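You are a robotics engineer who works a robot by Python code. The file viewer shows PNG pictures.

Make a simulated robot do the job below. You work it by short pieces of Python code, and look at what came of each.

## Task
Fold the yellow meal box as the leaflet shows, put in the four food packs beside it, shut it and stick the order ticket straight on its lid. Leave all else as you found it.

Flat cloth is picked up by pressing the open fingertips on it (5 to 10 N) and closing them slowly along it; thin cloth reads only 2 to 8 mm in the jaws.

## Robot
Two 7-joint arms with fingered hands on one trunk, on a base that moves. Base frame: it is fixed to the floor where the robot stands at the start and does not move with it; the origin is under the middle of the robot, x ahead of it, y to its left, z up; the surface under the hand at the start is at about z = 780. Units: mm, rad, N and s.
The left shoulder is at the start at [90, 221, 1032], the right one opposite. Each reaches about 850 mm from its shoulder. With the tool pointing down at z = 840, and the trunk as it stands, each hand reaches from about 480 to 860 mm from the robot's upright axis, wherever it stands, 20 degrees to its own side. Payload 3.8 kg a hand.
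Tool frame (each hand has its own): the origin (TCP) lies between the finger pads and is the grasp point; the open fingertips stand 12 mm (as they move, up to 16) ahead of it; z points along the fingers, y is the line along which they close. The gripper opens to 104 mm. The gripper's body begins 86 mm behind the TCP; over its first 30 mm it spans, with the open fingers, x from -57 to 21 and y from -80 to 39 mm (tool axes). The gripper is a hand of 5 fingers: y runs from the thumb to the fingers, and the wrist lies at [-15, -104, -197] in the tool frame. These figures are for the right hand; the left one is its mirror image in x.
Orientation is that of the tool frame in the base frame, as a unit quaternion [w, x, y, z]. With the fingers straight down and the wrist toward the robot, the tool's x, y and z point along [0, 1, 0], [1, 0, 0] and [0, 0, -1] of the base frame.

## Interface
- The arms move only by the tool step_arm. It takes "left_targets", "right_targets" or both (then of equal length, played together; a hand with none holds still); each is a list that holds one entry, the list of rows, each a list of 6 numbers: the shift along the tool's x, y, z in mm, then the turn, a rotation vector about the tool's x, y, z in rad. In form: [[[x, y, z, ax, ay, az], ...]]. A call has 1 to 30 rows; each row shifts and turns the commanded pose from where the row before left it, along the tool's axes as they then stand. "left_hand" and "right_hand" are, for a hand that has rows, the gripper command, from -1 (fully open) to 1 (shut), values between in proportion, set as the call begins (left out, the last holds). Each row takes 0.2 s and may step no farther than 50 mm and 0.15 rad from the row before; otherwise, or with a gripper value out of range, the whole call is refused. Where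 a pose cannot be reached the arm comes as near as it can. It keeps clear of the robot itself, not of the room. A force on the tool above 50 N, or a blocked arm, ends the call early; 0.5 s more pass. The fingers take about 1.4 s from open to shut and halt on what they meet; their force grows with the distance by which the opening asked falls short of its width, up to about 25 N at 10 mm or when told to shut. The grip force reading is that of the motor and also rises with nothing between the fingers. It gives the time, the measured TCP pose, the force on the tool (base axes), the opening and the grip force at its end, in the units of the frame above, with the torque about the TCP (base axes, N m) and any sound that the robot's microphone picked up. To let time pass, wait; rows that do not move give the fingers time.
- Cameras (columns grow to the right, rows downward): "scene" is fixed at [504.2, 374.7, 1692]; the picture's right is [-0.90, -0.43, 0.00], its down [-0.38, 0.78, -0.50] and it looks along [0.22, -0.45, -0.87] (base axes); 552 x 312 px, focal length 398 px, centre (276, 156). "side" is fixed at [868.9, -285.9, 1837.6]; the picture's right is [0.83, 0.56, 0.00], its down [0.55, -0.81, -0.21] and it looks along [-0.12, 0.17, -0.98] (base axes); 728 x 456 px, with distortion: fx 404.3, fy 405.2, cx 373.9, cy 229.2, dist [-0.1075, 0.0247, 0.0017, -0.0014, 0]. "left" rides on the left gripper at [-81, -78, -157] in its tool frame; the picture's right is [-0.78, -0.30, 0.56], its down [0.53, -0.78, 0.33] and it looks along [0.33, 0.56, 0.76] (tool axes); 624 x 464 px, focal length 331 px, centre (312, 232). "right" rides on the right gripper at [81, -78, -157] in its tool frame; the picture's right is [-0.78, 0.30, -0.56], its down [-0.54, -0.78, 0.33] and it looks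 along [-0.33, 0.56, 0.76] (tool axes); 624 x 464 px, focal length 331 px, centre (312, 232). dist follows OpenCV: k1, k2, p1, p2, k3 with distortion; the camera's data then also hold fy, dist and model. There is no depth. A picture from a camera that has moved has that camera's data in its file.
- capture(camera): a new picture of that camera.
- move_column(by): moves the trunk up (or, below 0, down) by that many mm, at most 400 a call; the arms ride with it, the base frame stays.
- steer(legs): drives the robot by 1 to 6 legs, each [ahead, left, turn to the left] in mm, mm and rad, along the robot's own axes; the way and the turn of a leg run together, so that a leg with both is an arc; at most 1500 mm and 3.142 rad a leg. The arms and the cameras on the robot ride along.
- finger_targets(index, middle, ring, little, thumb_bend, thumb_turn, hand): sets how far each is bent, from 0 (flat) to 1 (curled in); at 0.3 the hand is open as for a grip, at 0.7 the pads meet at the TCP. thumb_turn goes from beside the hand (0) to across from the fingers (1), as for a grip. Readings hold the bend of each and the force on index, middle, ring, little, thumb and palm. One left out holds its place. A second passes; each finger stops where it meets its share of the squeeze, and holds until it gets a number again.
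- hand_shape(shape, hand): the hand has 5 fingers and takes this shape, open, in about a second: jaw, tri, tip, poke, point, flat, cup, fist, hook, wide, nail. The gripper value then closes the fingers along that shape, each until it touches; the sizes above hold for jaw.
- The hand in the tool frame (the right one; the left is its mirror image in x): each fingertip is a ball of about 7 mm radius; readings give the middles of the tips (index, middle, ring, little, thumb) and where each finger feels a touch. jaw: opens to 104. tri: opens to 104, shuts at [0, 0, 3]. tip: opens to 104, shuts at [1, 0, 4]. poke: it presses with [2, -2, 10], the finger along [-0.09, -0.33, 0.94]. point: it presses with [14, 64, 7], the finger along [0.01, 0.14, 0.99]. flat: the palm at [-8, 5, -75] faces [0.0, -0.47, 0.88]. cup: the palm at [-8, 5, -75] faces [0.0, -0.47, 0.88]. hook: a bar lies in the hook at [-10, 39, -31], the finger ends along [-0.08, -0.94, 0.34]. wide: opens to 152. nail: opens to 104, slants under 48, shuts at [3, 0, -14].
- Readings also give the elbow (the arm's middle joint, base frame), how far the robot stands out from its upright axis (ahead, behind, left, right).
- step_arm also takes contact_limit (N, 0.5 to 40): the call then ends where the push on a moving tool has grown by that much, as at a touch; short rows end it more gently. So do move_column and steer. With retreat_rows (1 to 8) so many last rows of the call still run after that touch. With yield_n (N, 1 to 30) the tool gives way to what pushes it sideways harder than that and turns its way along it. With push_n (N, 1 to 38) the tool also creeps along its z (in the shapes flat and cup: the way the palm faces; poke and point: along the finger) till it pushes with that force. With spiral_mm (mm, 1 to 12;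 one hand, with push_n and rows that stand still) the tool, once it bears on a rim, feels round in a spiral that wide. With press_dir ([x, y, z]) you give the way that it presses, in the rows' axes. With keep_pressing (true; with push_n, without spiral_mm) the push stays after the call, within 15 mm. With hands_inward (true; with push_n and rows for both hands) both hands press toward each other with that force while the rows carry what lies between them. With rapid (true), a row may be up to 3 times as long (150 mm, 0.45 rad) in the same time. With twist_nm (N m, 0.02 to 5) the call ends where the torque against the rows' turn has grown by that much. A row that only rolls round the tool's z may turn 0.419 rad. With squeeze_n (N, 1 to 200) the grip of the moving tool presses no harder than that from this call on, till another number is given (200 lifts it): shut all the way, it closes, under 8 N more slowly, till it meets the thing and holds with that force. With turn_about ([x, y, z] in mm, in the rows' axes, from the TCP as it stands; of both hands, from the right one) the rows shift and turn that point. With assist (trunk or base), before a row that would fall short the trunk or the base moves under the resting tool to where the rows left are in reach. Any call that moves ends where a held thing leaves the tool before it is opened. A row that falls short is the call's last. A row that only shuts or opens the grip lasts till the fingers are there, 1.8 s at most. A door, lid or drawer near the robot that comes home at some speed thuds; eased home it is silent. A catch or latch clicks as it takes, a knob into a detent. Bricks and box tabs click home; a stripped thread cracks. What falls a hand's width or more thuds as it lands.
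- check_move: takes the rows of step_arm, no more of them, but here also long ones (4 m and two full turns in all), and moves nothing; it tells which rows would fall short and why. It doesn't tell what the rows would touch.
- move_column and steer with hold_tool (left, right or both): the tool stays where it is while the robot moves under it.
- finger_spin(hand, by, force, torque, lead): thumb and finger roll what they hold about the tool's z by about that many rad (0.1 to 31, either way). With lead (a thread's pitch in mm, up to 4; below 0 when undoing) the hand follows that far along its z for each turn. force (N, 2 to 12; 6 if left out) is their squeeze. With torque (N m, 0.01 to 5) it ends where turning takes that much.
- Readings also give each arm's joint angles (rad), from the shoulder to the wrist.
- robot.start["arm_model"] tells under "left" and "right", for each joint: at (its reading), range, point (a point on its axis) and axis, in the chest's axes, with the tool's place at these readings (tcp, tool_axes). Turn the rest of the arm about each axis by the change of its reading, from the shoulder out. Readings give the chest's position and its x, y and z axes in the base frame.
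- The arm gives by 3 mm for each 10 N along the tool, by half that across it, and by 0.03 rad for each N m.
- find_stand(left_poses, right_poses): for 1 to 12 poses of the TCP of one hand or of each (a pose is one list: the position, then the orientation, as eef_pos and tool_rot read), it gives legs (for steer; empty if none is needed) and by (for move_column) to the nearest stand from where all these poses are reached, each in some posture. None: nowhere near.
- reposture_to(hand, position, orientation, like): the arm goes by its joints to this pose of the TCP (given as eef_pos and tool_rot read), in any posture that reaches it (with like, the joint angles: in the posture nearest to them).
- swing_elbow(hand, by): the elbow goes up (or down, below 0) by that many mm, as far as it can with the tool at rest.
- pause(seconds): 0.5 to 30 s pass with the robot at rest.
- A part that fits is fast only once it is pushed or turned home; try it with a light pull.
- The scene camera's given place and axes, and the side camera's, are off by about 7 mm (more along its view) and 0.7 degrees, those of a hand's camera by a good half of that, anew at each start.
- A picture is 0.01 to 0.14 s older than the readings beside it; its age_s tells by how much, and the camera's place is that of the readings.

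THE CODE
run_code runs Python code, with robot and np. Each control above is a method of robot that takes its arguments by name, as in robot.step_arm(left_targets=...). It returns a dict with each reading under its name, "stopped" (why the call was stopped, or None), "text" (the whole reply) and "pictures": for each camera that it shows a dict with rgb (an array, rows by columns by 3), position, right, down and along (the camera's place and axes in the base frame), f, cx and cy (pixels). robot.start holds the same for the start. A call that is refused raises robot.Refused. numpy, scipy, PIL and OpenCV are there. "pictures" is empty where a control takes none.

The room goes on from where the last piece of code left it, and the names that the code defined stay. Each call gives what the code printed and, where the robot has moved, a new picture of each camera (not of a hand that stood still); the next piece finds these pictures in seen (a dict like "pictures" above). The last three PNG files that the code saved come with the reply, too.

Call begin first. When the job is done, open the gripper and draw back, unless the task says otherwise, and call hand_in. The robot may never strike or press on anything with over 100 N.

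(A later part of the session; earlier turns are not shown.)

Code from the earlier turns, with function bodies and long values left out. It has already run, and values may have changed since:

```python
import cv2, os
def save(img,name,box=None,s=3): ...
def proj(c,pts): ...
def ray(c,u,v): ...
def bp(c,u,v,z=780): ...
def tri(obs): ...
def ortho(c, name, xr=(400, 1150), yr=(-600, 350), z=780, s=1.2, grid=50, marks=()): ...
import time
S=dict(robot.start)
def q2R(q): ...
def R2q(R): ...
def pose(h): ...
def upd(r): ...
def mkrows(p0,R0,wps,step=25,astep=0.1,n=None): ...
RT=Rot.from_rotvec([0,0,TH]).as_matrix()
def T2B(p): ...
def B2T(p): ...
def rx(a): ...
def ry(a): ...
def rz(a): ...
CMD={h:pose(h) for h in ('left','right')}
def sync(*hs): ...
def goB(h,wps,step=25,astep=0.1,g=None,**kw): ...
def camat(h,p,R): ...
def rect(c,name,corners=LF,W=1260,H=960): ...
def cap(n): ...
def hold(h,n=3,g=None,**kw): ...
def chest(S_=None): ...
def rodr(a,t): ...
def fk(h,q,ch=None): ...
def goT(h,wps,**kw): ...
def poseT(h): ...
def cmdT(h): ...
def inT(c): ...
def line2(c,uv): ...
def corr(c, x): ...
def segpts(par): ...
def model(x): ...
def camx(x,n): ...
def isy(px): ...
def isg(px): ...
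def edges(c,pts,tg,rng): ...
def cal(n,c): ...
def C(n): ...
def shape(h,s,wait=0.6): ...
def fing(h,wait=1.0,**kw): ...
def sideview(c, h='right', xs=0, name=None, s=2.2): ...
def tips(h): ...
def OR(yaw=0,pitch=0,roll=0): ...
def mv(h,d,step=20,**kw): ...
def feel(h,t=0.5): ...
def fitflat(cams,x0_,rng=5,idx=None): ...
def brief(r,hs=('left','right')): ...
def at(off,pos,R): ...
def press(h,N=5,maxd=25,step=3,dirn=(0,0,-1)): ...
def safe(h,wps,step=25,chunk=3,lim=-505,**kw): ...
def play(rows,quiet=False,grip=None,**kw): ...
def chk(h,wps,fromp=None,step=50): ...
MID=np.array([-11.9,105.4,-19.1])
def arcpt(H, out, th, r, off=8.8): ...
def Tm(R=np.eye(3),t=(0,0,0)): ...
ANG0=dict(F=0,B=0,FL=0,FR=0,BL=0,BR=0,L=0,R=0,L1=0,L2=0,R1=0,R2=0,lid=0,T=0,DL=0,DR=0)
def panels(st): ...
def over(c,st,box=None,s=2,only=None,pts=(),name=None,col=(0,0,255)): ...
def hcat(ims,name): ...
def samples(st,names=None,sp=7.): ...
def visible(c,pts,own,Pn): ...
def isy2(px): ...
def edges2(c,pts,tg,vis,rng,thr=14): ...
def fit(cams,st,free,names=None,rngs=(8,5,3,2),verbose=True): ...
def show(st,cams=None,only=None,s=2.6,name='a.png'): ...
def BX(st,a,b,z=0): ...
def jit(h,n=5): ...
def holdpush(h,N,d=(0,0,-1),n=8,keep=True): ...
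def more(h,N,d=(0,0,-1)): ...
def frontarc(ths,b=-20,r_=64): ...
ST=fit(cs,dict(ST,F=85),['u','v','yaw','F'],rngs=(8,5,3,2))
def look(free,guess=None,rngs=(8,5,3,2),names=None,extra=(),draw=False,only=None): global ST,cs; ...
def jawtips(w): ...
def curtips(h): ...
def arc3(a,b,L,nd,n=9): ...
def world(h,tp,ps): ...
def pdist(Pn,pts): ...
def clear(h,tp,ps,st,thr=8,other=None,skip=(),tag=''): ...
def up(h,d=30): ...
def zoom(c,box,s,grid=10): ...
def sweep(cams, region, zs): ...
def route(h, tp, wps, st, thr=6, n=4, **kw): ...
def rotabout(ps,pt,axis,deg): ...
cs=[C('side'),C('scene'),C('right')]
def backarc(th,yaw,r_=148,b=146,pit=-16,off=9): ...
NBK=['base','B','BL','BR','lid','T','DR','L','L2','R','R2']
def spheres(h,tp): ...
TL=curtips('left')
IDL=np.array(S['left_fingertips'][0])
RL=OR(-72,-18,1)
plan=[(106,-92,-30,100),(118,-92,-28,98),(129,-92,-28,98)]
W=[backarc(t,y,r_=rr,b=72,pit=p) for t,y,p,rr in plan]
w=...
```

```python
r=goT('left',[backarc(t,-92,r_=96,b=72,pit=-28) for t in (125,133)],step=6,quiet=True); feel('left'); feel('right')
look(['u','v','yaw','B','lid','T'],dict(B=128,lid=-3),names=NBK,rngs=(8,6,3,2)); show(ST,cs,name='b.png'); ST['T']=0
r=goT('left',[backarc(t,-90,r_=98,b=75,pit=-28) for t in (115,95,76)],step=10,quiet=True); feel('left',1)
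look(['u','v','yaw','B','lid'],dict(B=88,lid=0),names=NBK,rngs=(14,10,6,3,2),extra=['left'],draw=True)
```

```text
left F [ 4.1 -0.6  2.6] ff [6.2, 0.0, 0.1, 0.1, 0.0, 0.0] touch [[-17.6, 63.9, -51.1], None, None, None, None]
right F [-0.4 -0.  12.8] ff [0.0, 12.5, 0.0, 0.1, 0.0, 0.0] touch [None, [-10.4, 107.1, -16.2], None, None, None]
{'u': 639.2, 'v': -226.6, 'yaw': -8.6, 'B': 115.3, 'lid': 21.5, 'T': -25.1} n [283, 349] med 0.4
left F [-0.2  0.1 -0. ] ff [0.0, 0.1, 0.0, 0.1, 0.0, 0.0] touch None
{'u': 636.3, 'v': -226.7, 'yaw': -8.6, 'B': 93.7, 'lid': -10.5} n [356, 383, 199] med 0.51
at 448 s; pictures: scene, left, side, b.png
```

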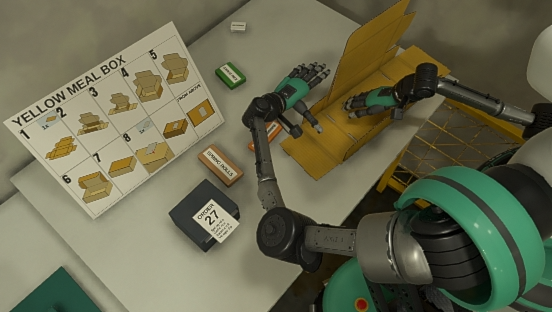

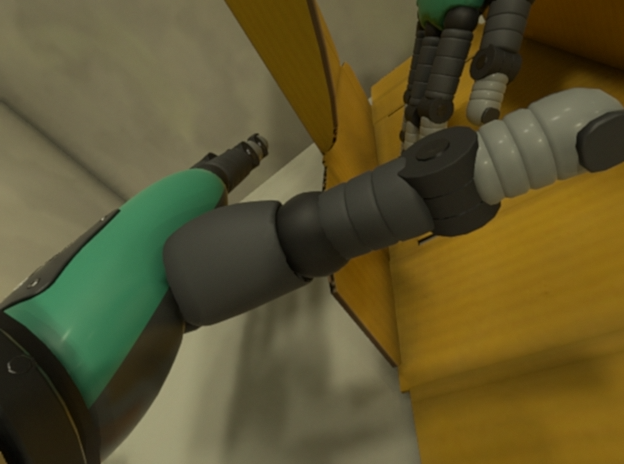

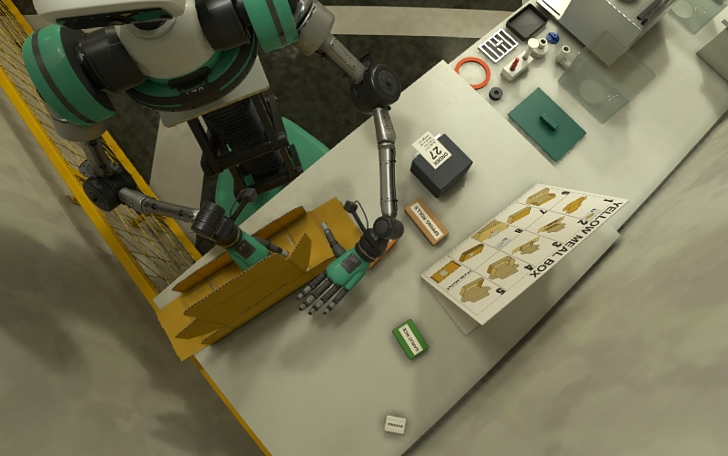

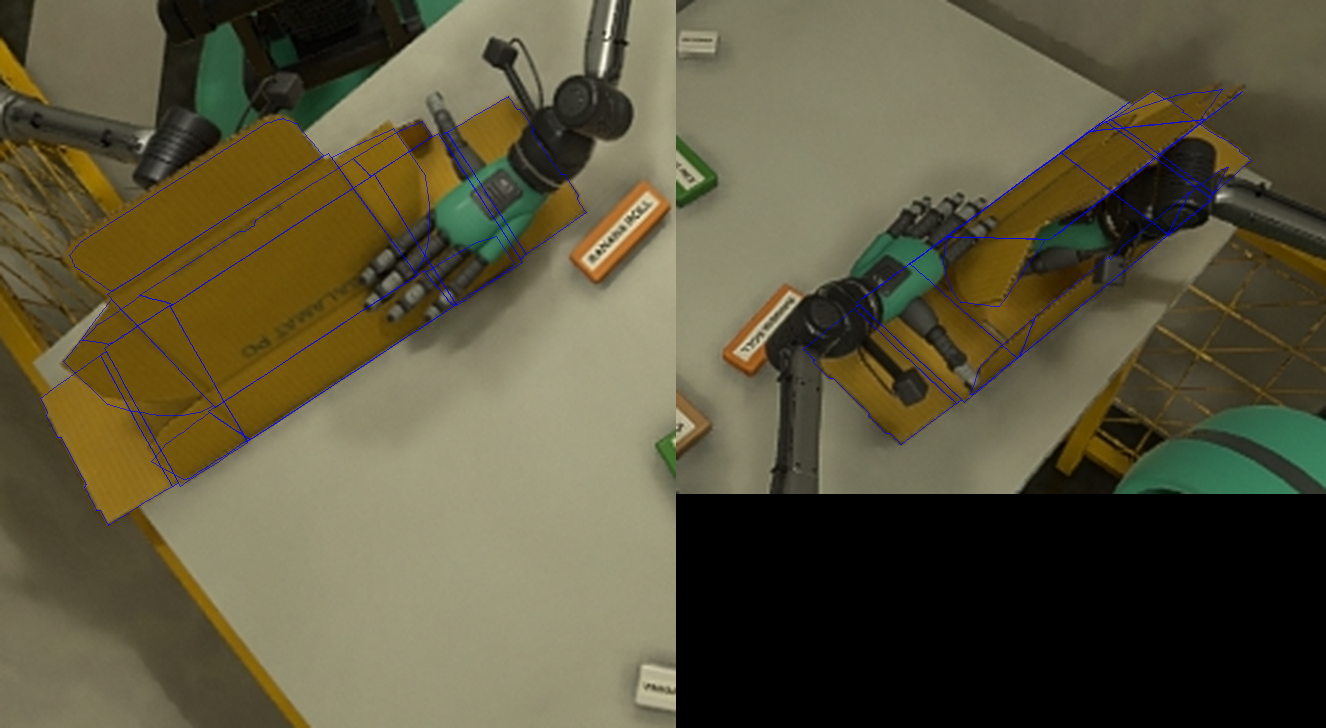

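```python
import itertools
def grads(c):
    if '_g' not in c:
        im=cv2.GaussianBlur(c['rgb'].astype(np.float32),(0,0),0.8 if c['f']>340 else 1.5)
        y=cv2.dilate(isy2(im).astype(np.uint8),np.ones((5,5),np.uint8)).astype(np.float32)
        k=1 if c['f']>340 else 1.6
        c['_g']=np.concatenate([cv2.Sobel(im,cv2.CV_32F,1,0,ksize=3)/8*y[...,None]*k,cv2.Sobel(im,cv2.CV_32F,0,1,ksize=3)/8*y[...,None]*k],-1)
    return c['_g']
def score(cams,st,names,capv=14,vis=None):
    pts,tg,own,Pn=samples(st,names,sp=6.); s=0
    for j,c in enumerate(cams):
        uv=proj(c,pts); t=proj(c,pts+tg)-uv; L=np.linalg.norm(t,axis=1); t/=L[:,None]+1e-9
        G=grads(c); H,W=G.shape[:2]; ok=(uv[:,0]>1)&(uv[:,1]>1)&(uv[:,0]<W-1)&(uv[:,1]<H-1)
        if vis is not None: ok&=vis[j]
        if not ok.any(): continue
        u=(uv[ok]-.5).astype(np.float32); tt=t[ok]
        gx=cv2.remap(G[...,:3],u[None,:,0],u[None,:,1],cv2.INTER_LINEAR)[0]; gy=cv2.remap(G[...,3:],u[None,:,0],u[None,:,1],cv2.INTER_LINEAR)[0]
        gn=np.linalg.norm(gx*tt[:,1:2]-gy*tt[:,0:1],axis=1); gt=np.linalg.norm(gx*tt[:,0:1]+gy*tt[:,1:2],axis=1)
        s+=np.tanh(np.clip(gn-gt,0,None)/capv).sum()
    return s
def scan(cams,st,rg,names,verbose=True):
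    st=dict(ANG0,**st); keys=list(rg); out=[]
    for vals in itertools.product(*[rg[k] for k in keys]):
        s2=dict(st,**dict(zip(keys,map(float,vals)))); out.append((score(cams,s2,names),vals))
    out.sort(key=lambda z:-z[0]); best=[]
    for s,v in out:
        if all(max(abs(np.array(v)-b))>4 for _,b in best): best.append((s,np.array(v)))
        if len(best)==3: break
    if verbose: print(keys,[(round(float(s)),v.round(1).tolist()) for s,v in best])
    return dict(st,**dict(zip(keys,map(float,best[0][1]))))
w=[at(IDL,BX(ST,125,215,110),OR(-90,-25)),at(IDL,BX(ST,90,330,170),OR(-95,-15))]
if route('left',TL,w,dict(ST,B=90,lid=0)): r=goT('left',w)
cs=[C('side'),C('scene'),C('left')]
ST=fit(cs,dict(ST,u=639.3),['u','v','yaw'],names=['L','L2','R','R2'],rngs=(5,3,2))
ST=scan(cs,ST,dict(B=np.arange(76,104,1.)),['B','BL','BR'])
ST=scan(cs,ST,dict(lid=np.arange(-20,12,1.),T=np.arange(-20,12,2.)),['lid','T','DR'])
ST=scan(cs,ST,dict(F=np.arange(76,104,1.)),['F','FL','FR'])
ST=scan(cs,ST,dict(DL=np.arange(10,50,2.)),['DL'])
show(ST,cs,s=2.2)
```

```text
L T[793.8 170.8 905. ] F[0.3 0.3 0.6] ff[0.0, 0.1, 0.0, 0.0, 0.0, 0.1] err[-0.1  0.5  2.4] ae0.2 elb[ 507.  407. 1074.] 
{'u': 638.7, 'v': -225.9, 'yaw': -8.6} n [170, 151, 56] med 0.53
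['B'] [(174, [82.0]), (170, [98.0]), (146, [93.0])]
['lid', 'T'] [(220, [0.0, -2.0]), (201, [-1.0, 4.0]), (200, [0.0, -8.0])]
['F'] [(194, [86.0]), (161, [91.0]), (144, [76.0])]
['DL'] [(31, [44.0]), (24, [18.0]), (23, [12.0])]
at 451 s; pictures: scene, left, side, a.png
```

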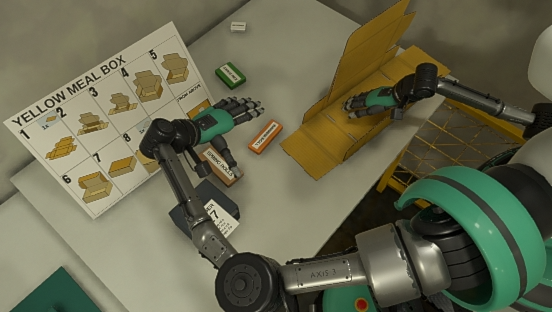

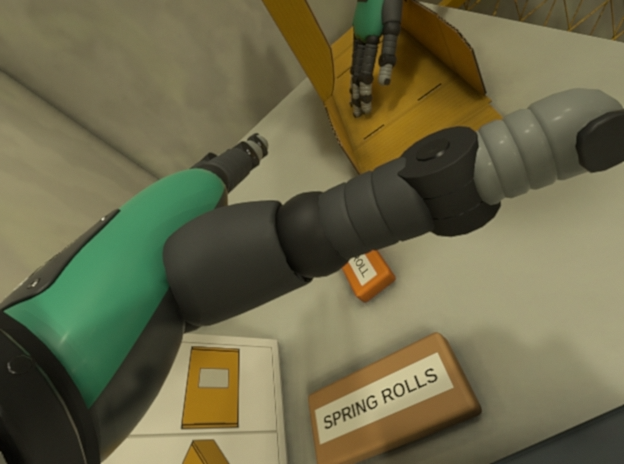

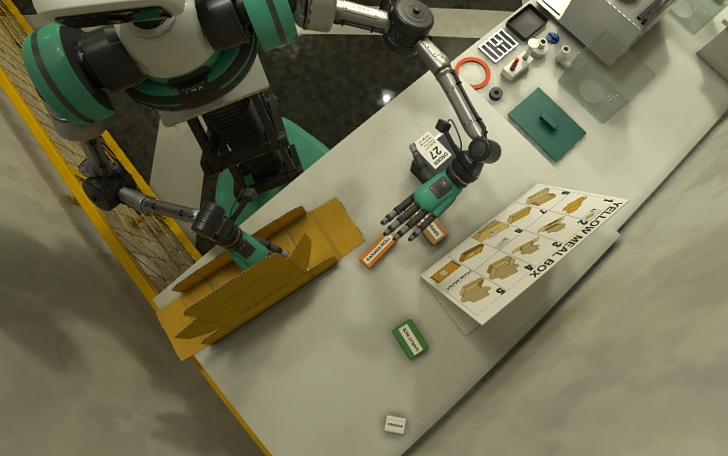

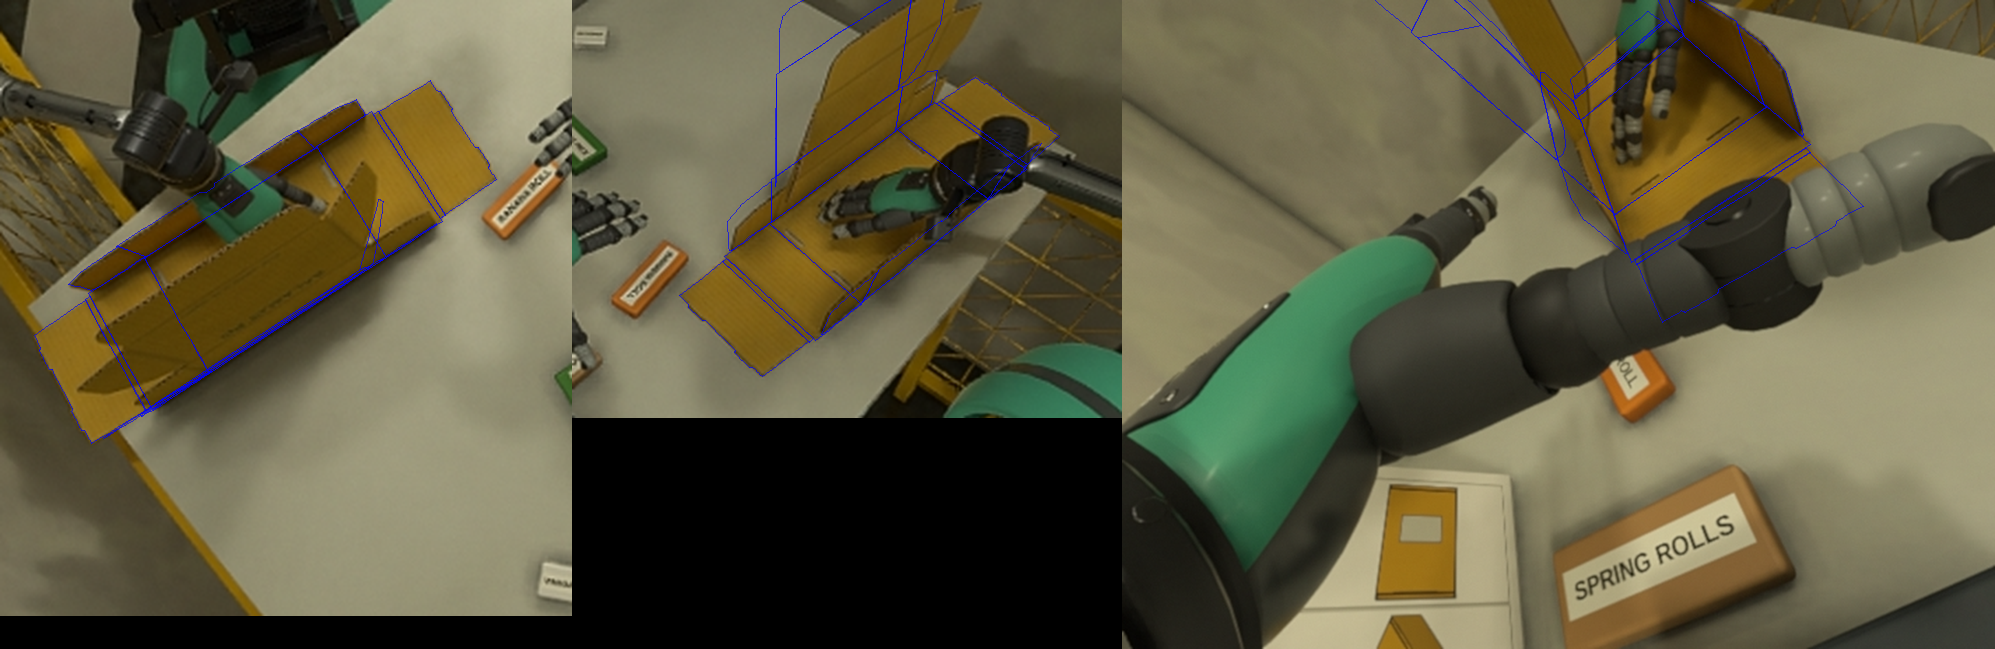

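```python
from scipy.optimize import minimize
def prep(c,st):
    if '_p' in c: return c['_p']
    k=2 if c['f']>340 else 1
    pts=np.array([BX(st,a,b,z) for a in(-150,260) for b in(-300,300) for z in (0,320)]); uv=proj(c,pts); H,W=c['rgb'].shape[:2]
    if c['f']>340: x0,y0=np.clip(uv.min(0),0,[W,H]).astype(int); x1,y1=np.clip(uv.max(0),0,[W,H]).astype(int)
    else: x0,y0,x1,y1=0,0,W,H
    im=cv2.resize(c['rgb'][y0:y1,x0:x1].astype(np.float32),None,fx=k,fy=k,interpolation=cv2.INTER_LINEAR)
    r_,g_,b_=im[...,0]+1,im[...,1],im[...,2]
    ratio=b_/r_; yel=np.clip((0.56-ratio)/0.16,0,1)*(r_>40)*(g_<0.95*r_)*(g_>0.58*r_); bg=np.clip((ratio-0.48)/0.16,0,1)*(r_>85)*(g_<1.12*r_)
    U,V=np.meshgrid((np.arange(im.shape[1])+.5)/k+x0,(np.arange(im.shape[0])+.5)/k+y0)
    D=c['right']*((U-c['cx'])/c['f'])[...,None]+c['down']*((V-c['cy'])/c['f'])[...,None]+c['along']
    c['_p']=dict(k=k,o=np.array([x0,y0]),w=(bg-yel).astype(np.float32),yel=yel>0.8,L=np.log(r_),D=D.astype(np.float32)); return c['_p']
def render(c,Pn,pp):
    Hh,Ww=pp['w'].shape; lab=np.zeros((Hh,Ww),np.int16); dep=np.full((Hh,Ww),1e9,np.float32)
    for i,(n,(M,poly)) in enumerate(Pn.items()):
        q=np.vstack([poly[j]+np.linspace(0,1,4)[:3,None]*(poly[(j+1)%len(poly)]-poly[j]) for j in range(len(poly))])
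        q=q[(q-c['position'])@c['along']>15]
        if len(q)<3: continue
        uv=np.clip((proj(c,q)-pp['o'])*pp['k']-.5,-5000,5000)
        x0,y0=np.clip(np.floor(uv.min(0))-1,0,[Ww,Hh]).astype(int); x1,y1=np.clip(np.ceil(uv.max(0))+2,0,[Ww,Hh]).astype(int)
        if x1<=x0 or y1<=y0: continue
        m=np.zeros((y1-y0,x1-x0),np.uint8); cv2.fillPoly(m,[np.round((uv-[x0,y0])*16).astype(np.int32)],1,cv2.LINE_8,4)
        nrm=M[:3,2].astype(np.float32); d=np.abs(float((M[:3,3]-c['position'])@nrm)/(pp['D'][y0:y1,x0:x1]@nrm+1e-9))
        sel=(m>0)&(d<dep[y0:y1,x0:x1]); dep[y0:y1,x0:x1][sel]=d[sel]; lab[y0:y1,x0:x1][sel]=i+1
    return lab
def rcost(cams,st,shade=1.0):
    Pn=panels(st); tot=0
    for c in cams:
        pp=prep(c,st); lab=render(c,Pn,pp); m=lab>0; v=pp['w'][m].sum()
        if shade:
            mm=m&pp['yel']; l=lab[mm]; L=pp['L'][mm]; mu=np.bincount(l,L,20)/(np.bincount(l,minlength=20)+1e-6)
            v+=shade*0.6*np.minimum(((L-mu[l])/0.3)**2,1).sum()
        tot+=v*(1 if c['f']>340 else 0.5)
    return tot
def rfit(cams,st,free,span=12,verbose=True,shade=1.0):
    st=dict(ANG0,**st); best=rcost(cams,st,shade)
    for sp in (span,span/3,span/8):
        for rep in range(2 if sp==span else 1):
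            moves=[{k:1} for k in free]+[{a:1,b:-1.4} for a,b in(('B','lid'),('L','L1'),('R','R1')) if a in free and b in free]
            for mvv in moves:
                base=dict(st); f=0.3 if 'yaw' in mvv else 1
                for d in np.array([-1,-.66,-.33,.33,.66,1])*sp*f:
                    s2=dict(base)
                    for k,w_ in mvv.items(): s2[k]=base.get(k,0)+d*w_
                    v=rcost(cams,s2,shade)
                    if v<best: best,st=v,s2
    if verbose: print({k:round(float(st[k]),1) for k in free})
    return st
t0=time.time()
ST=rfit(cs,dict(ST,B=95,lid=0,T=0,DL=32,F=88),['B','lid','T','DL','F'],span=8); print(time.time()-t0)
show(ST,cs,s=2.2)
```

```text
{'B': 96.8, 'lid': 1.2, 'T': -6.2, 'DL': 34.4, 'F': 87.7}
5.965967178344727
at 451 s; pictures: a.png
```

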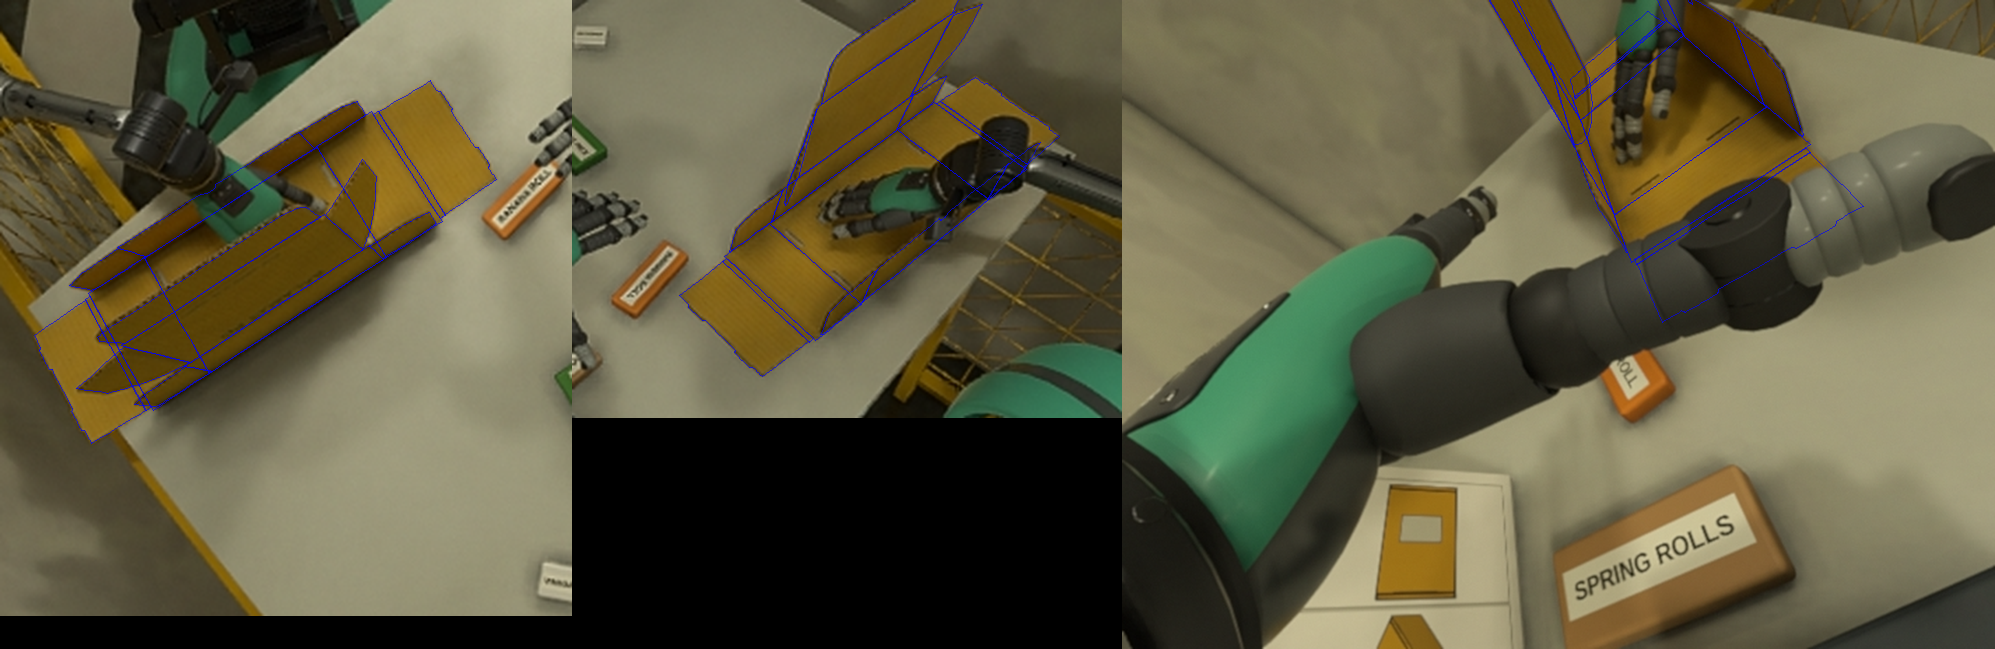

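```python
r=mv('right',[3,0,28],step=14,quiet=True); robot.pause(seconds=0.5)
RHr=OR(ST['yaw']+8,15)
r=goT('right',[at(MID,BX(ST,38,-15,24),RHr)],quiet=True); press('right',14,maxd=30)
def pointer(h):
    shape(h,'point',0.5); fing(h,index=0,wait=1.0); return curtips(h)
TL=pointer('left'); IDL=np.array(S['left_fingertips'][0])
look(['u','v','yaw'],rngs=(6,3,2),names=['L','L2','R','R2'])
def earpt(st,n,phi,r_=58,hz=48,off=9):
    M=panels(dict(st,**{n:phi}))[n][0]; sy=-1 if n in('FR','BL') else 1
    return M[:3,3]+M[:3,:3]@np.array([r_,sy*hz,-off])
def earway(h,n,phis,yaw,pit,**kw):
    off=np.array(S[h+'_fingertips'][0]); return [at(off,earpt(ST,n,f,**kw),OR(ST['yaw']+yaw,pit)) for f in phis]
PH=[-12,15,40,65,90,110,127]
for n,yaw in (('FL',-75),('BL',-90)):
    W=earway('left',n,PH,yaw,-3); print(n,chk('left',W))
    for w,f in zip(W,PH): clear('left',TL,w,dict(ST,**{'FL':90,n:max(f,0)}),thr=12,tag=str(f),other=('right','flat',poseT('right')))
clear('right','flat',poseT('right'),dict(ST,FL=130,BL=130),thr=25)
```

```text
R T[ 569.7 -232.7  798.1] F[-1.1  0.6  1.1] ff[0.1, 1.5, 0.0, 0.0, 0.0, 0.0] err[0. 0. 0.] ae0.0 elb[ 224. -373.  924.] [None, [-10.6, 108.3, -13.8], None, None, None]
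  STOP: stopped in row 8 (right hand): the force on the tool changed by as much as was asked; the commanded pose now lies on the row's line, as far along as the tool go {}
right pressing [-3.4 -1.1 11.7] [0.0, 11.8, 0.1, 0.1, 0.0, 0.1] [None, [-10.9, 107.8, -16.7], None, None, None]
[[667.7, -221.4, 795.1], [677.3, -244.4, 786.5], [669.3, -265.7, 793.0], [647.2, -287.2, 807.7], [634.6, -193.3, 824.2]]
left [0.01, 1.0, 1.0, 1.0, 0.99, 0.87] [[-11.8, 96.2, -24.4], [9.7, -7.3, -58.2], [24.3, -8.6, -62.5], [37.1, -10.4, -66.2], [-17.3, 31.1, -26.5]]
{'u': 634.8, 'v': -227.5, 'yaw': -7.8} n [168, 137] med 0.47
FL True
-12 l reach 300 
15 l reach 322 FL:i8:1
40 l reach 342 FL:i8:1
65 l reach 358 FL:i8:1
90 l reach 367 FL:i8:1
110 l reach 370 FL:i8:1
127 l reach 368 FL:i8:1
BL True
-12 l reach 526 
15 l reach 502 BL:i8:1
40 l reach 480 BL:i8:1
65 l reach 465 BL:i8:1
90 l reach 458 BL:i8:1
110 l reach 461 BL:i8:1
127 l reach 468 BL:i8:1 DL:m1:7
 r reach 383 base:m8:-2 F:t1:9 table:m8:-0
at 467 s; pictures: scene, right, left, side
```

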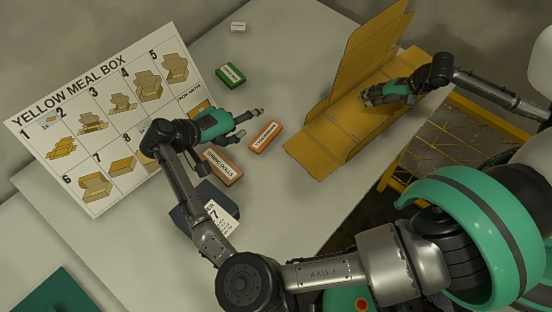

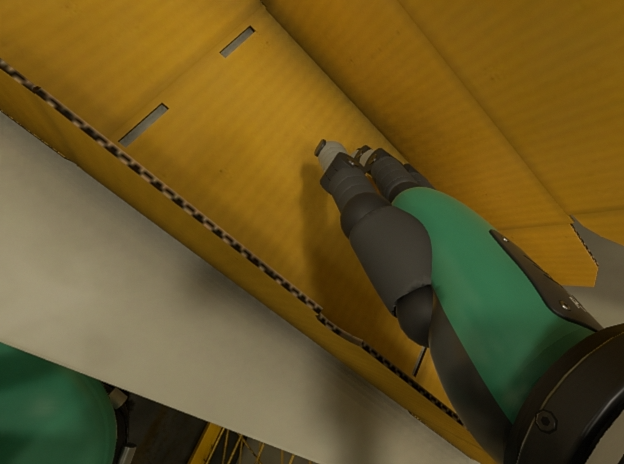

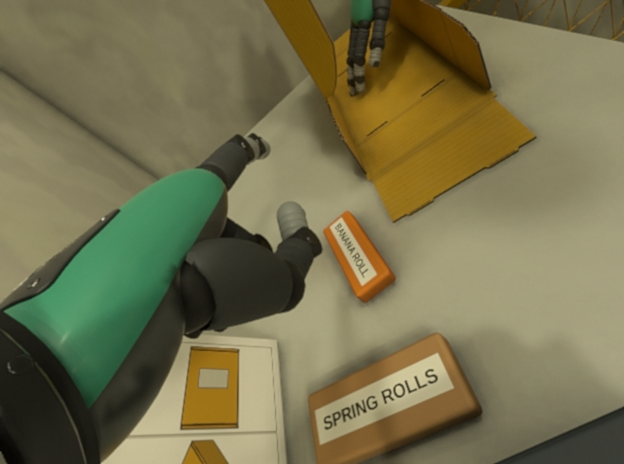

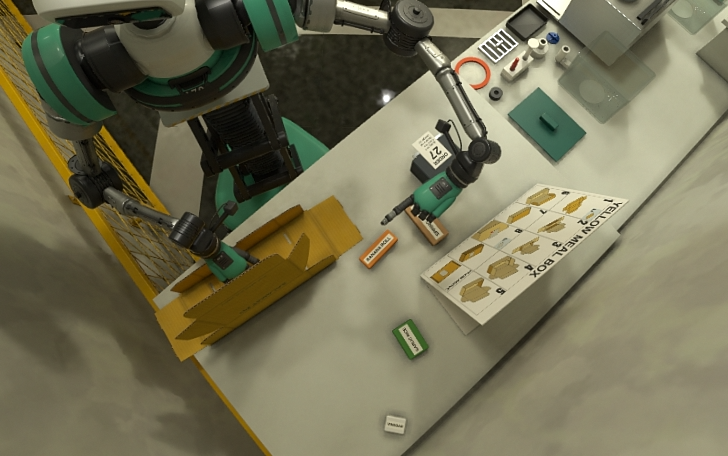

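```python
W=earway('left','BL',PH,-90,-3)
w0=[at(IDL,BX(ST,108,225,80),W[0][1]),W[0]]
if route('left',TL,w0,ST):
    r=goT('left',w0,quiet=True)
    for w,f in zip(W[1:],PH[1:]):
        r=goT('left',[w],step=9,quiet=True); print(f,B2T(r['left_contact_force']).round(1),r['left_finger forces'][0])
    cs=[C('side'),C('scene'),C('left')]; save(cs[2],'b.png',s=1)
    ST=fit(cs,ST,['u','v','yaw'],names=['L','L2','R','R2'],rngs=(6,3,2))
    r=goT('left',earway('left','BL',[105,85,68],-90,-3)+[at(IDL,BX(ST,10,215,75),W[0][1])],step=15,quiet=True)
    cs=[C('side'),C('scene'),C('left')]
    ST=rfit(cs,dict(ST,BL=88,B=94),['BL','B','lid'],span=12); show(ST,cs,s=2.2)
```

```text
15 [0.2 0.4 0.9] 0.7
40 [4.8 1.4 0.4] 5.0
65 [5.5 5.  4.4] 7.3
90 [8.5 7.  2.7] 9.8
110 [3.5 1.4 2. ] 0.0
127 [4.8 2.1 1.4] 4.0
{'u': 637.5, 'v': -233.3, 'yaw': -7.9} n [23, 40, 10] med 0.65
{'BL': 58.5, 'B': 126.7, 'lid': -28.3}
at 478 s; pictures: scene, left, side, b.png, a.png
```

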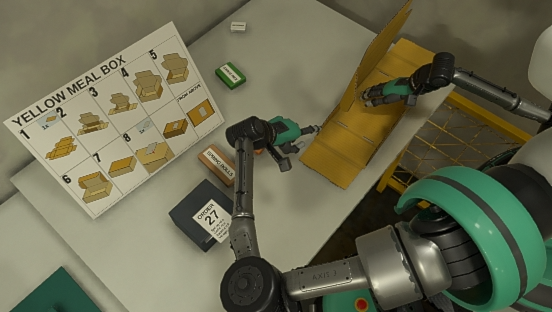

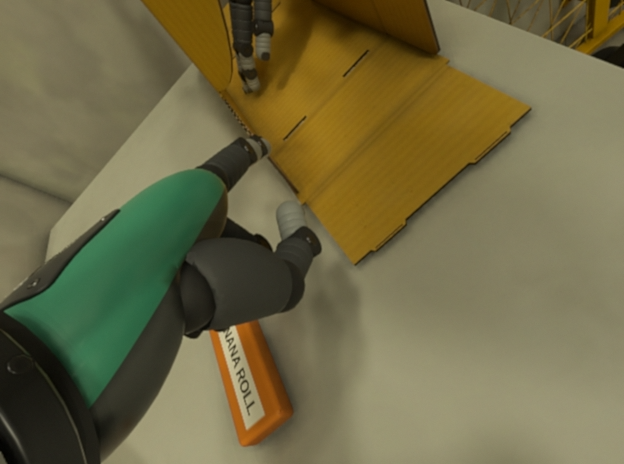

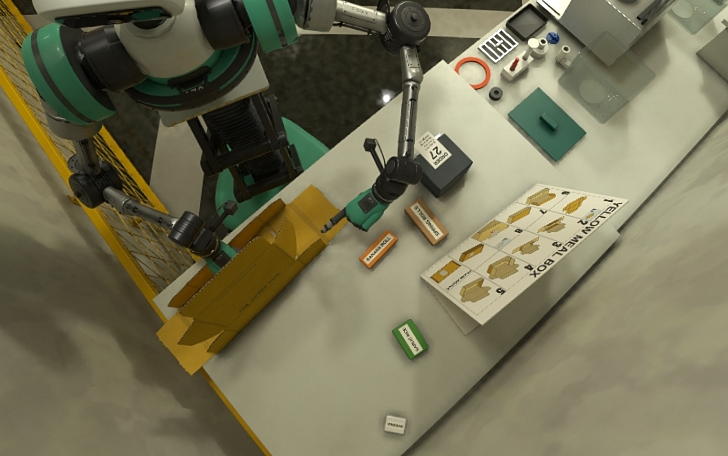

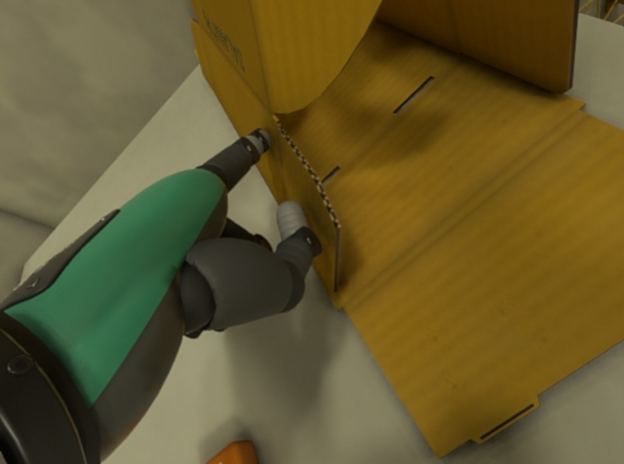

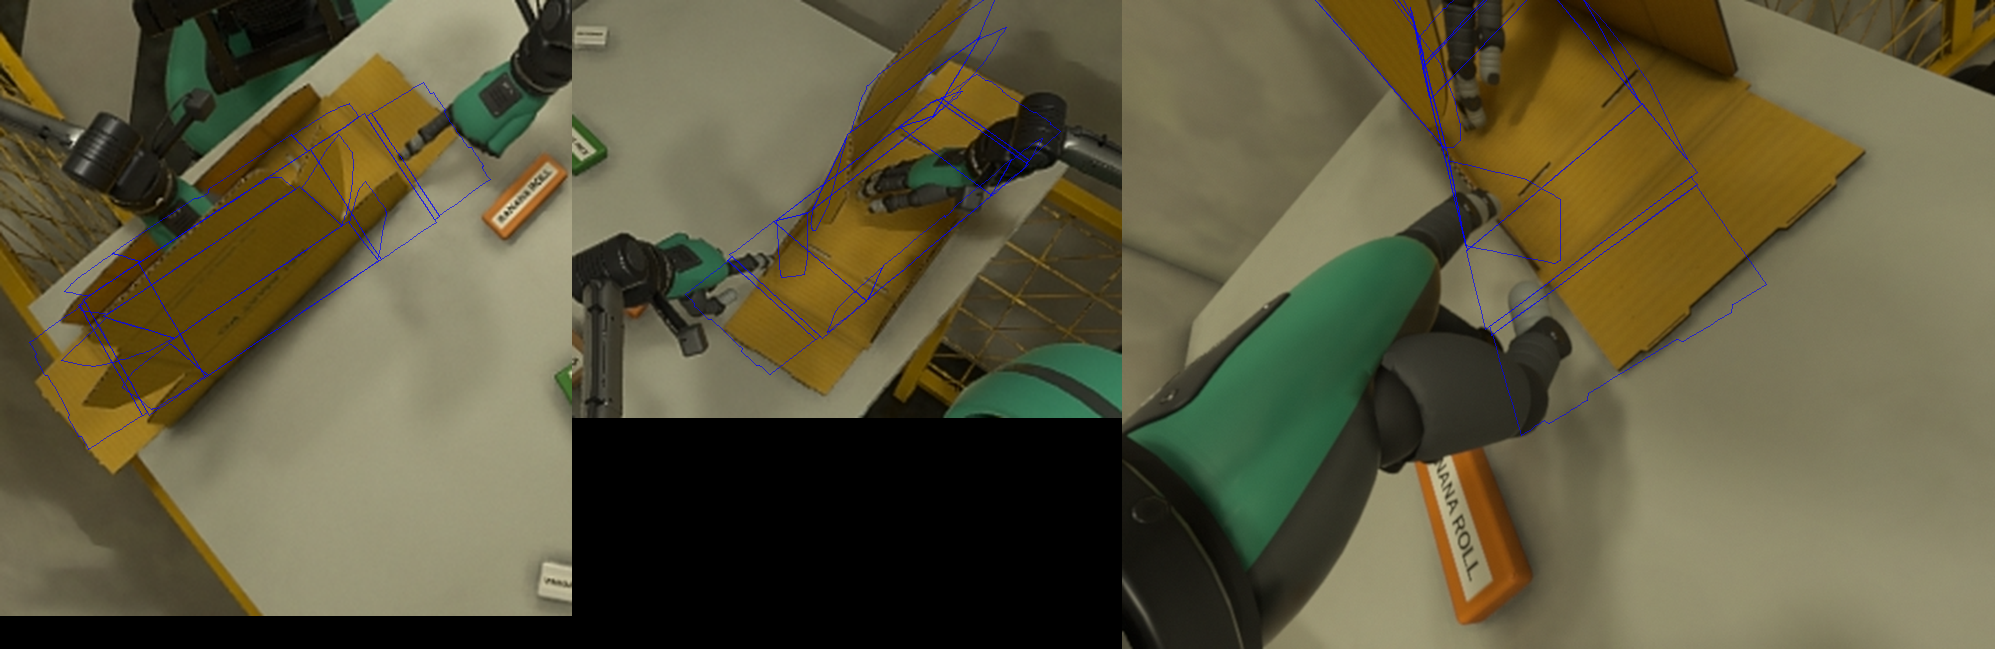

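```python
ST=dict(ST,BL=0,B=99,lid=0,u=610,v=-240,yaw=5)
ST=rfit(cs,ST,['u','v','yaw'],span=20); ST=fit(cs,ST,['u','v','yaw'],names=['L','L2','R','R2'],rngs=(5,3,2))
ST=rfit(cs,ST,['BL','B','lid','F','DL','T'],span=6); show(ST,cs,s=2.2)
save(cs[2],'b.png',(190,60,400,280),5); feel('right'); print(rz(-ST['yaw'])@(tips('right')[1]-BX(ST,0,0)))
```

```text
{'u': 625.3, 'v': -240.8, 'yaw': 3.2}
{'u': 625.3, 'v': -240.9, 'yaw': 3.1} n [163, 141, 64] med 0.55
{'BL': 0.7, 'B': 101.0, 'lid': -1.7, 'F': 87.7, 'DL': 36.5, 'T': -2.3}
right F [-2.8 -0.9 11.4] ff [0.0, 12.2, 0.0, 0.1, 0.0, 0.0] touch [None, [-10.5, 107.2, -16.6], None, None, None]
[48.82 -8.26  7.99]
at 479 s; pictures: scene, side, a.png, b.png
```

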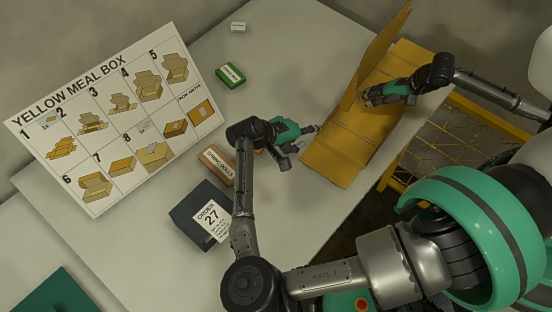

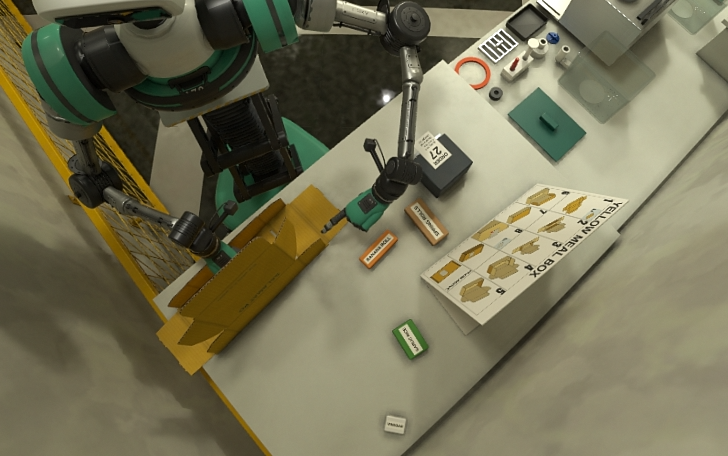

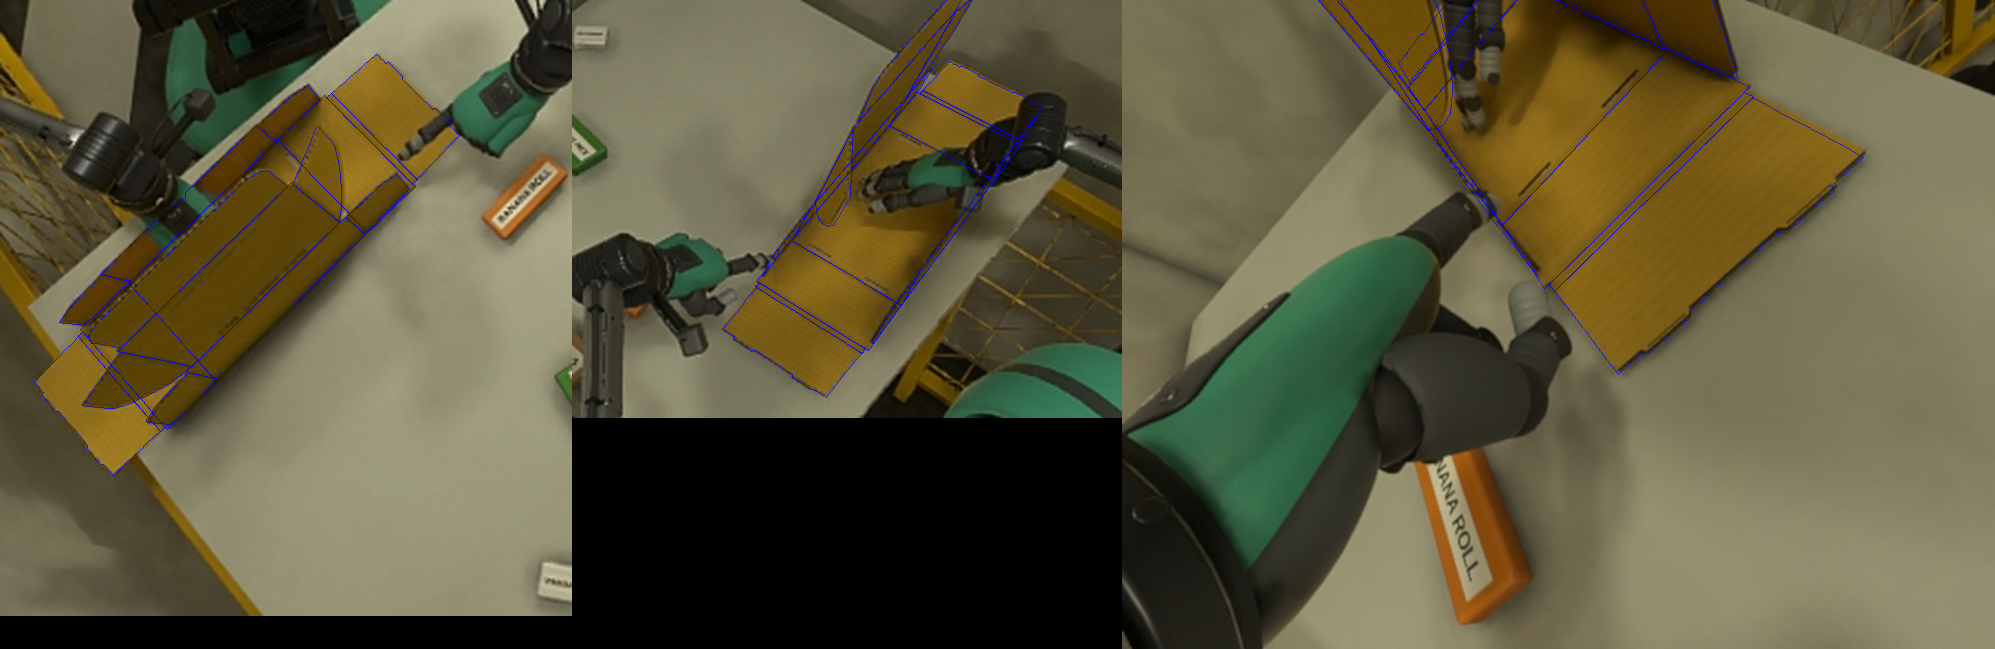

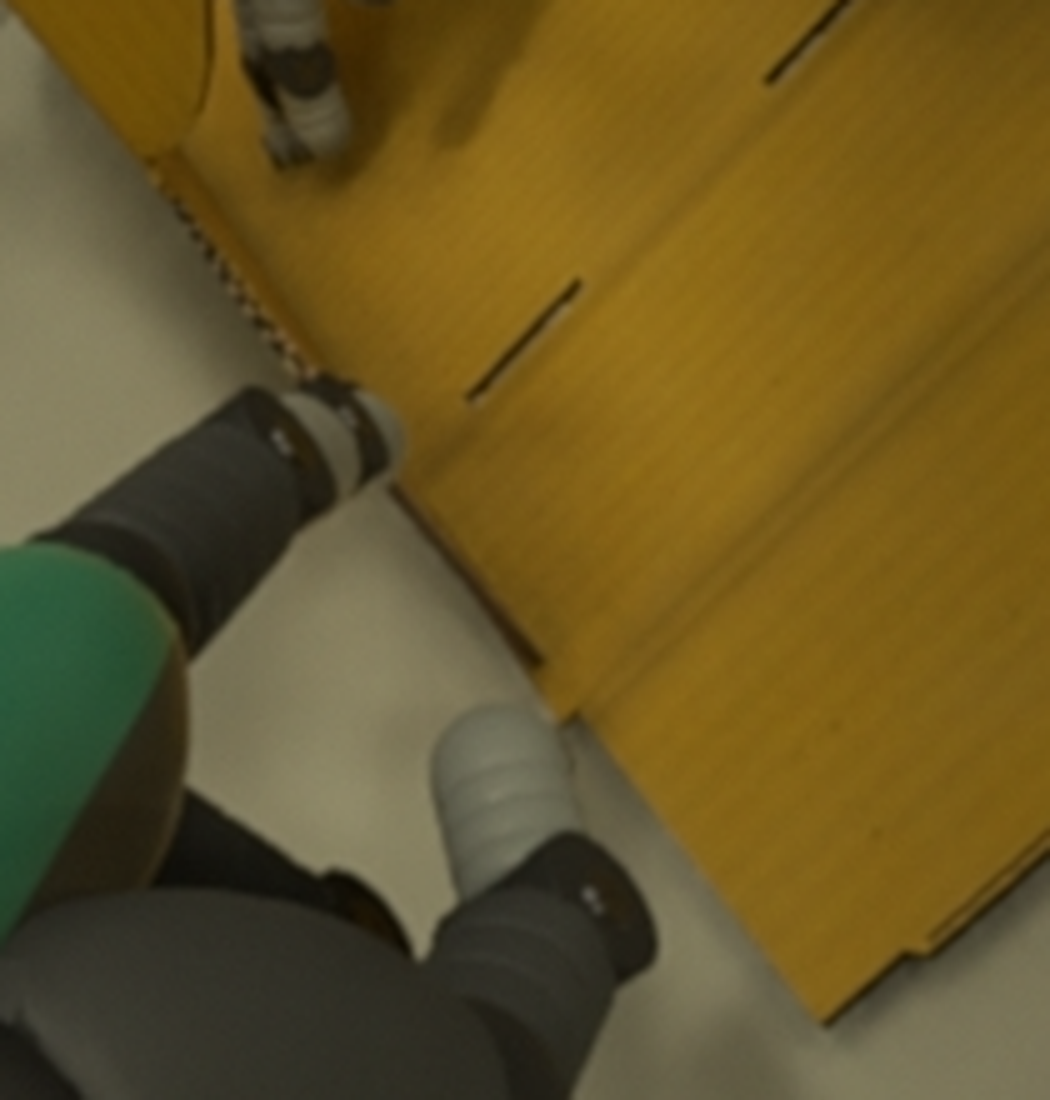

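```python
def fmon(h,wps,step=8,lim=4.5,chunk=2,verbose=True):
    # move in short chunks, stop if the finger forces pass lim
    rows=mkrows(*CMD[h],[(T2B(p),RT@R) for p,R in wps],step,0.08); log=[]
    for i in range(0,len(rows),chunk):
        r=play({h:rows[i:i+chunk]},quiet=True); f=max(r[h+'_finger forces']); F=np.linalg.norm(r[h+'_contact_force']); log.append(f)
        if r['stopped'] or f>lim or F>lim+2.5: print('HALT at row',i+chunk,'of',len(rows),log); brief(r,[h]); return False
    if verbose: print(h,'forces',log)
    return True
r=mv('right',[3,0,28],step=14,quiet=True); robot.pause(seconds=0.5)
RHr=OR(ST['yaw']+5,16)
r=goT('right',[at(MID,BX(ST,33,-30,24),RHr)],quiet=True); press('right',15,maxd=30)
look(['u','v','yaw'],rngs=(6,3,2),names=['L','L2','R','R2'])
def backin(th,r_=62,b=85,yaw=-45,pit=0): return at(IDL,arcpt(BX(ST,80.5,b),rz(ST['yaw'])@np.array([1,0,0.]),th,r_,-10),OR(ST['yaw']+yaw,pit))
w0=[at(IDL,BX(ST,10,215,110),OR(ST['yaw']-70,0)),at(IDL,BX(ST,0,160,80),OR(ST['yaw']-50,0)),backin(116)]
print(route('left',TL,w0,ST,thr=10,other=('right','flat',poseT('right'))))
for t in (101,80,60): clear('left',TL,backin(t),dict(ST,B=t),thr=12,other=('right','flat',poseT('right')))
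```

```text
R T[ 551.  -274.1  798.2] F[0.8 0.9 1.1] ff[0.1, 0.5, 0.0, 0.0, 0.0, 0.0] err[0. 0. 0.] ae0.0 elb[ 206. -395.  939.] [None, [-11.4, 110.7, -16.3], None, None, None]
  STOP: stopped in row 8 (right hand): the force on the tool changed by as much as was asked; the commanded pose now lies on the row's line, as far along as the tool go {}
right pressing [-3.3  0.6 12.9] [0.0, 13.3, 0.0, 0.0, 0.0, 0.1] [None, [-10.0, 106.7, -16.3], None, None, None]
[[648.4, -247.9, 795.4], [659.2, -268.2, 787.8], [656.5, -291.5, 794.0], [637.1, -316.2, 808.5], [611.7, -224.7, 824.6]]
{'u': 627.1, 'v': -239.7, 'yaw': 3.3} n [161, 138] med 0.47
left near: {'DL': (1.0, 'palm', np.float64(3.0))}
True
 l reach 343 B:i8:2 lid:i7:8 DL:palm:-13
 l reach 356 B:i8:2 lid:i8:10 DL:palm:4
 l reach 373 B:i8:2 lid:i8:10
at 491 s; pictures: scene, right, side
```

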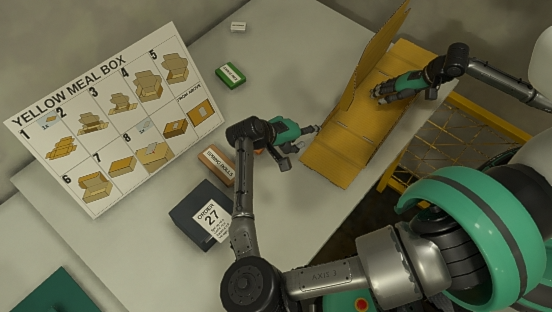

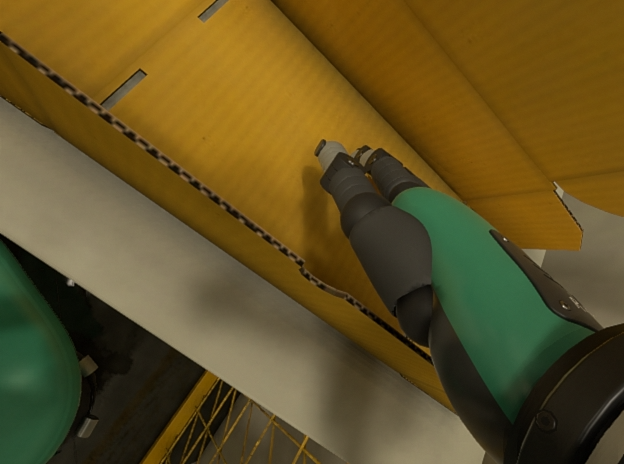

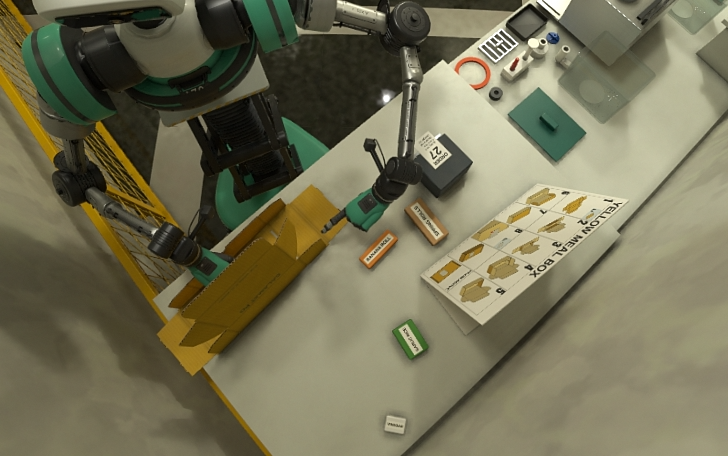

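```python
def backin(th,r_=62,b=85,yaw=-38,pit=-10): return at(IDL,arcpt(BX(ST,80.5,b),rz(ST['yaw'])@np.array([1,0,0.]),th,r_,-10),OR(ST['yaw']+yaw,pit))
w0=[at(IDL,BX(ST,20,240,140),OR(ST['yaw']-70,-5)),at(IDL,BX(ST,-10,165,110),OR(ST['yaw']-45,-8)),at(IDL,BX(ST,15,115,75),OR(ST['yaw']-38,-10)),backin(116)]
ok=route('left',TL,w0,ST,thr=10,other=('right','flat',poseT('right')))
for t in (101,80,60): clear('left',TL,backin(t),dict(ST,B=t),thr=12,other=('right','flat',poseT('right')))
def rlook(free,guess=None,span=8,extra=(),draw=False,base=True,wings=('L','L2','R','R2')):
    global ST,cs
    cs=[C('side'),C('scene')]+[C(n) for n in extra]; ST=dict(ST,**(guess or {}))
    if base: ST=fit(cs,ST,['u','v','yaw'],names=list(wings),rngs=(7,4,2))
    if free: ST=rfit(cs,ST,free,span=span)
    if draw: show(ST,cs,s=2.2 if extra else 2.6)
if ok:
    r=goT('left',w0,quiet=True)
    fmon('left',[backin(t) for t in (100,85,72)]); rlook(['B','lid'],dict(B=72,lid=0))
    r=goT('left',[backin(t) for t in (90,110)],step=10,quiet=True); robot.pause(seconds=0.5); rlook(['B','lid'],dict(B=96,lid=0))
```

```text
left 9 rows: left hand would fall short: row 4, 5, 6, 7, 8 (row 4: joint 4 at its end (1 is at the shoulder); short by 9.0 mm and 0.035 rad; another posture of the arm reaches the last pose; with assist the robot looks for a place from which the rows are in reach)
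left near: {'FL': (-5.0, 't5', np.float64(3.0))}
 l reach 338 B:i8:2 lid:i8:10 DL:palm:6
 l reach 348 B:i8:2 lid:i8:10
 l reach 363 B:i8:2 lid:i8:10
at 491 s; pictures: scene, side
```

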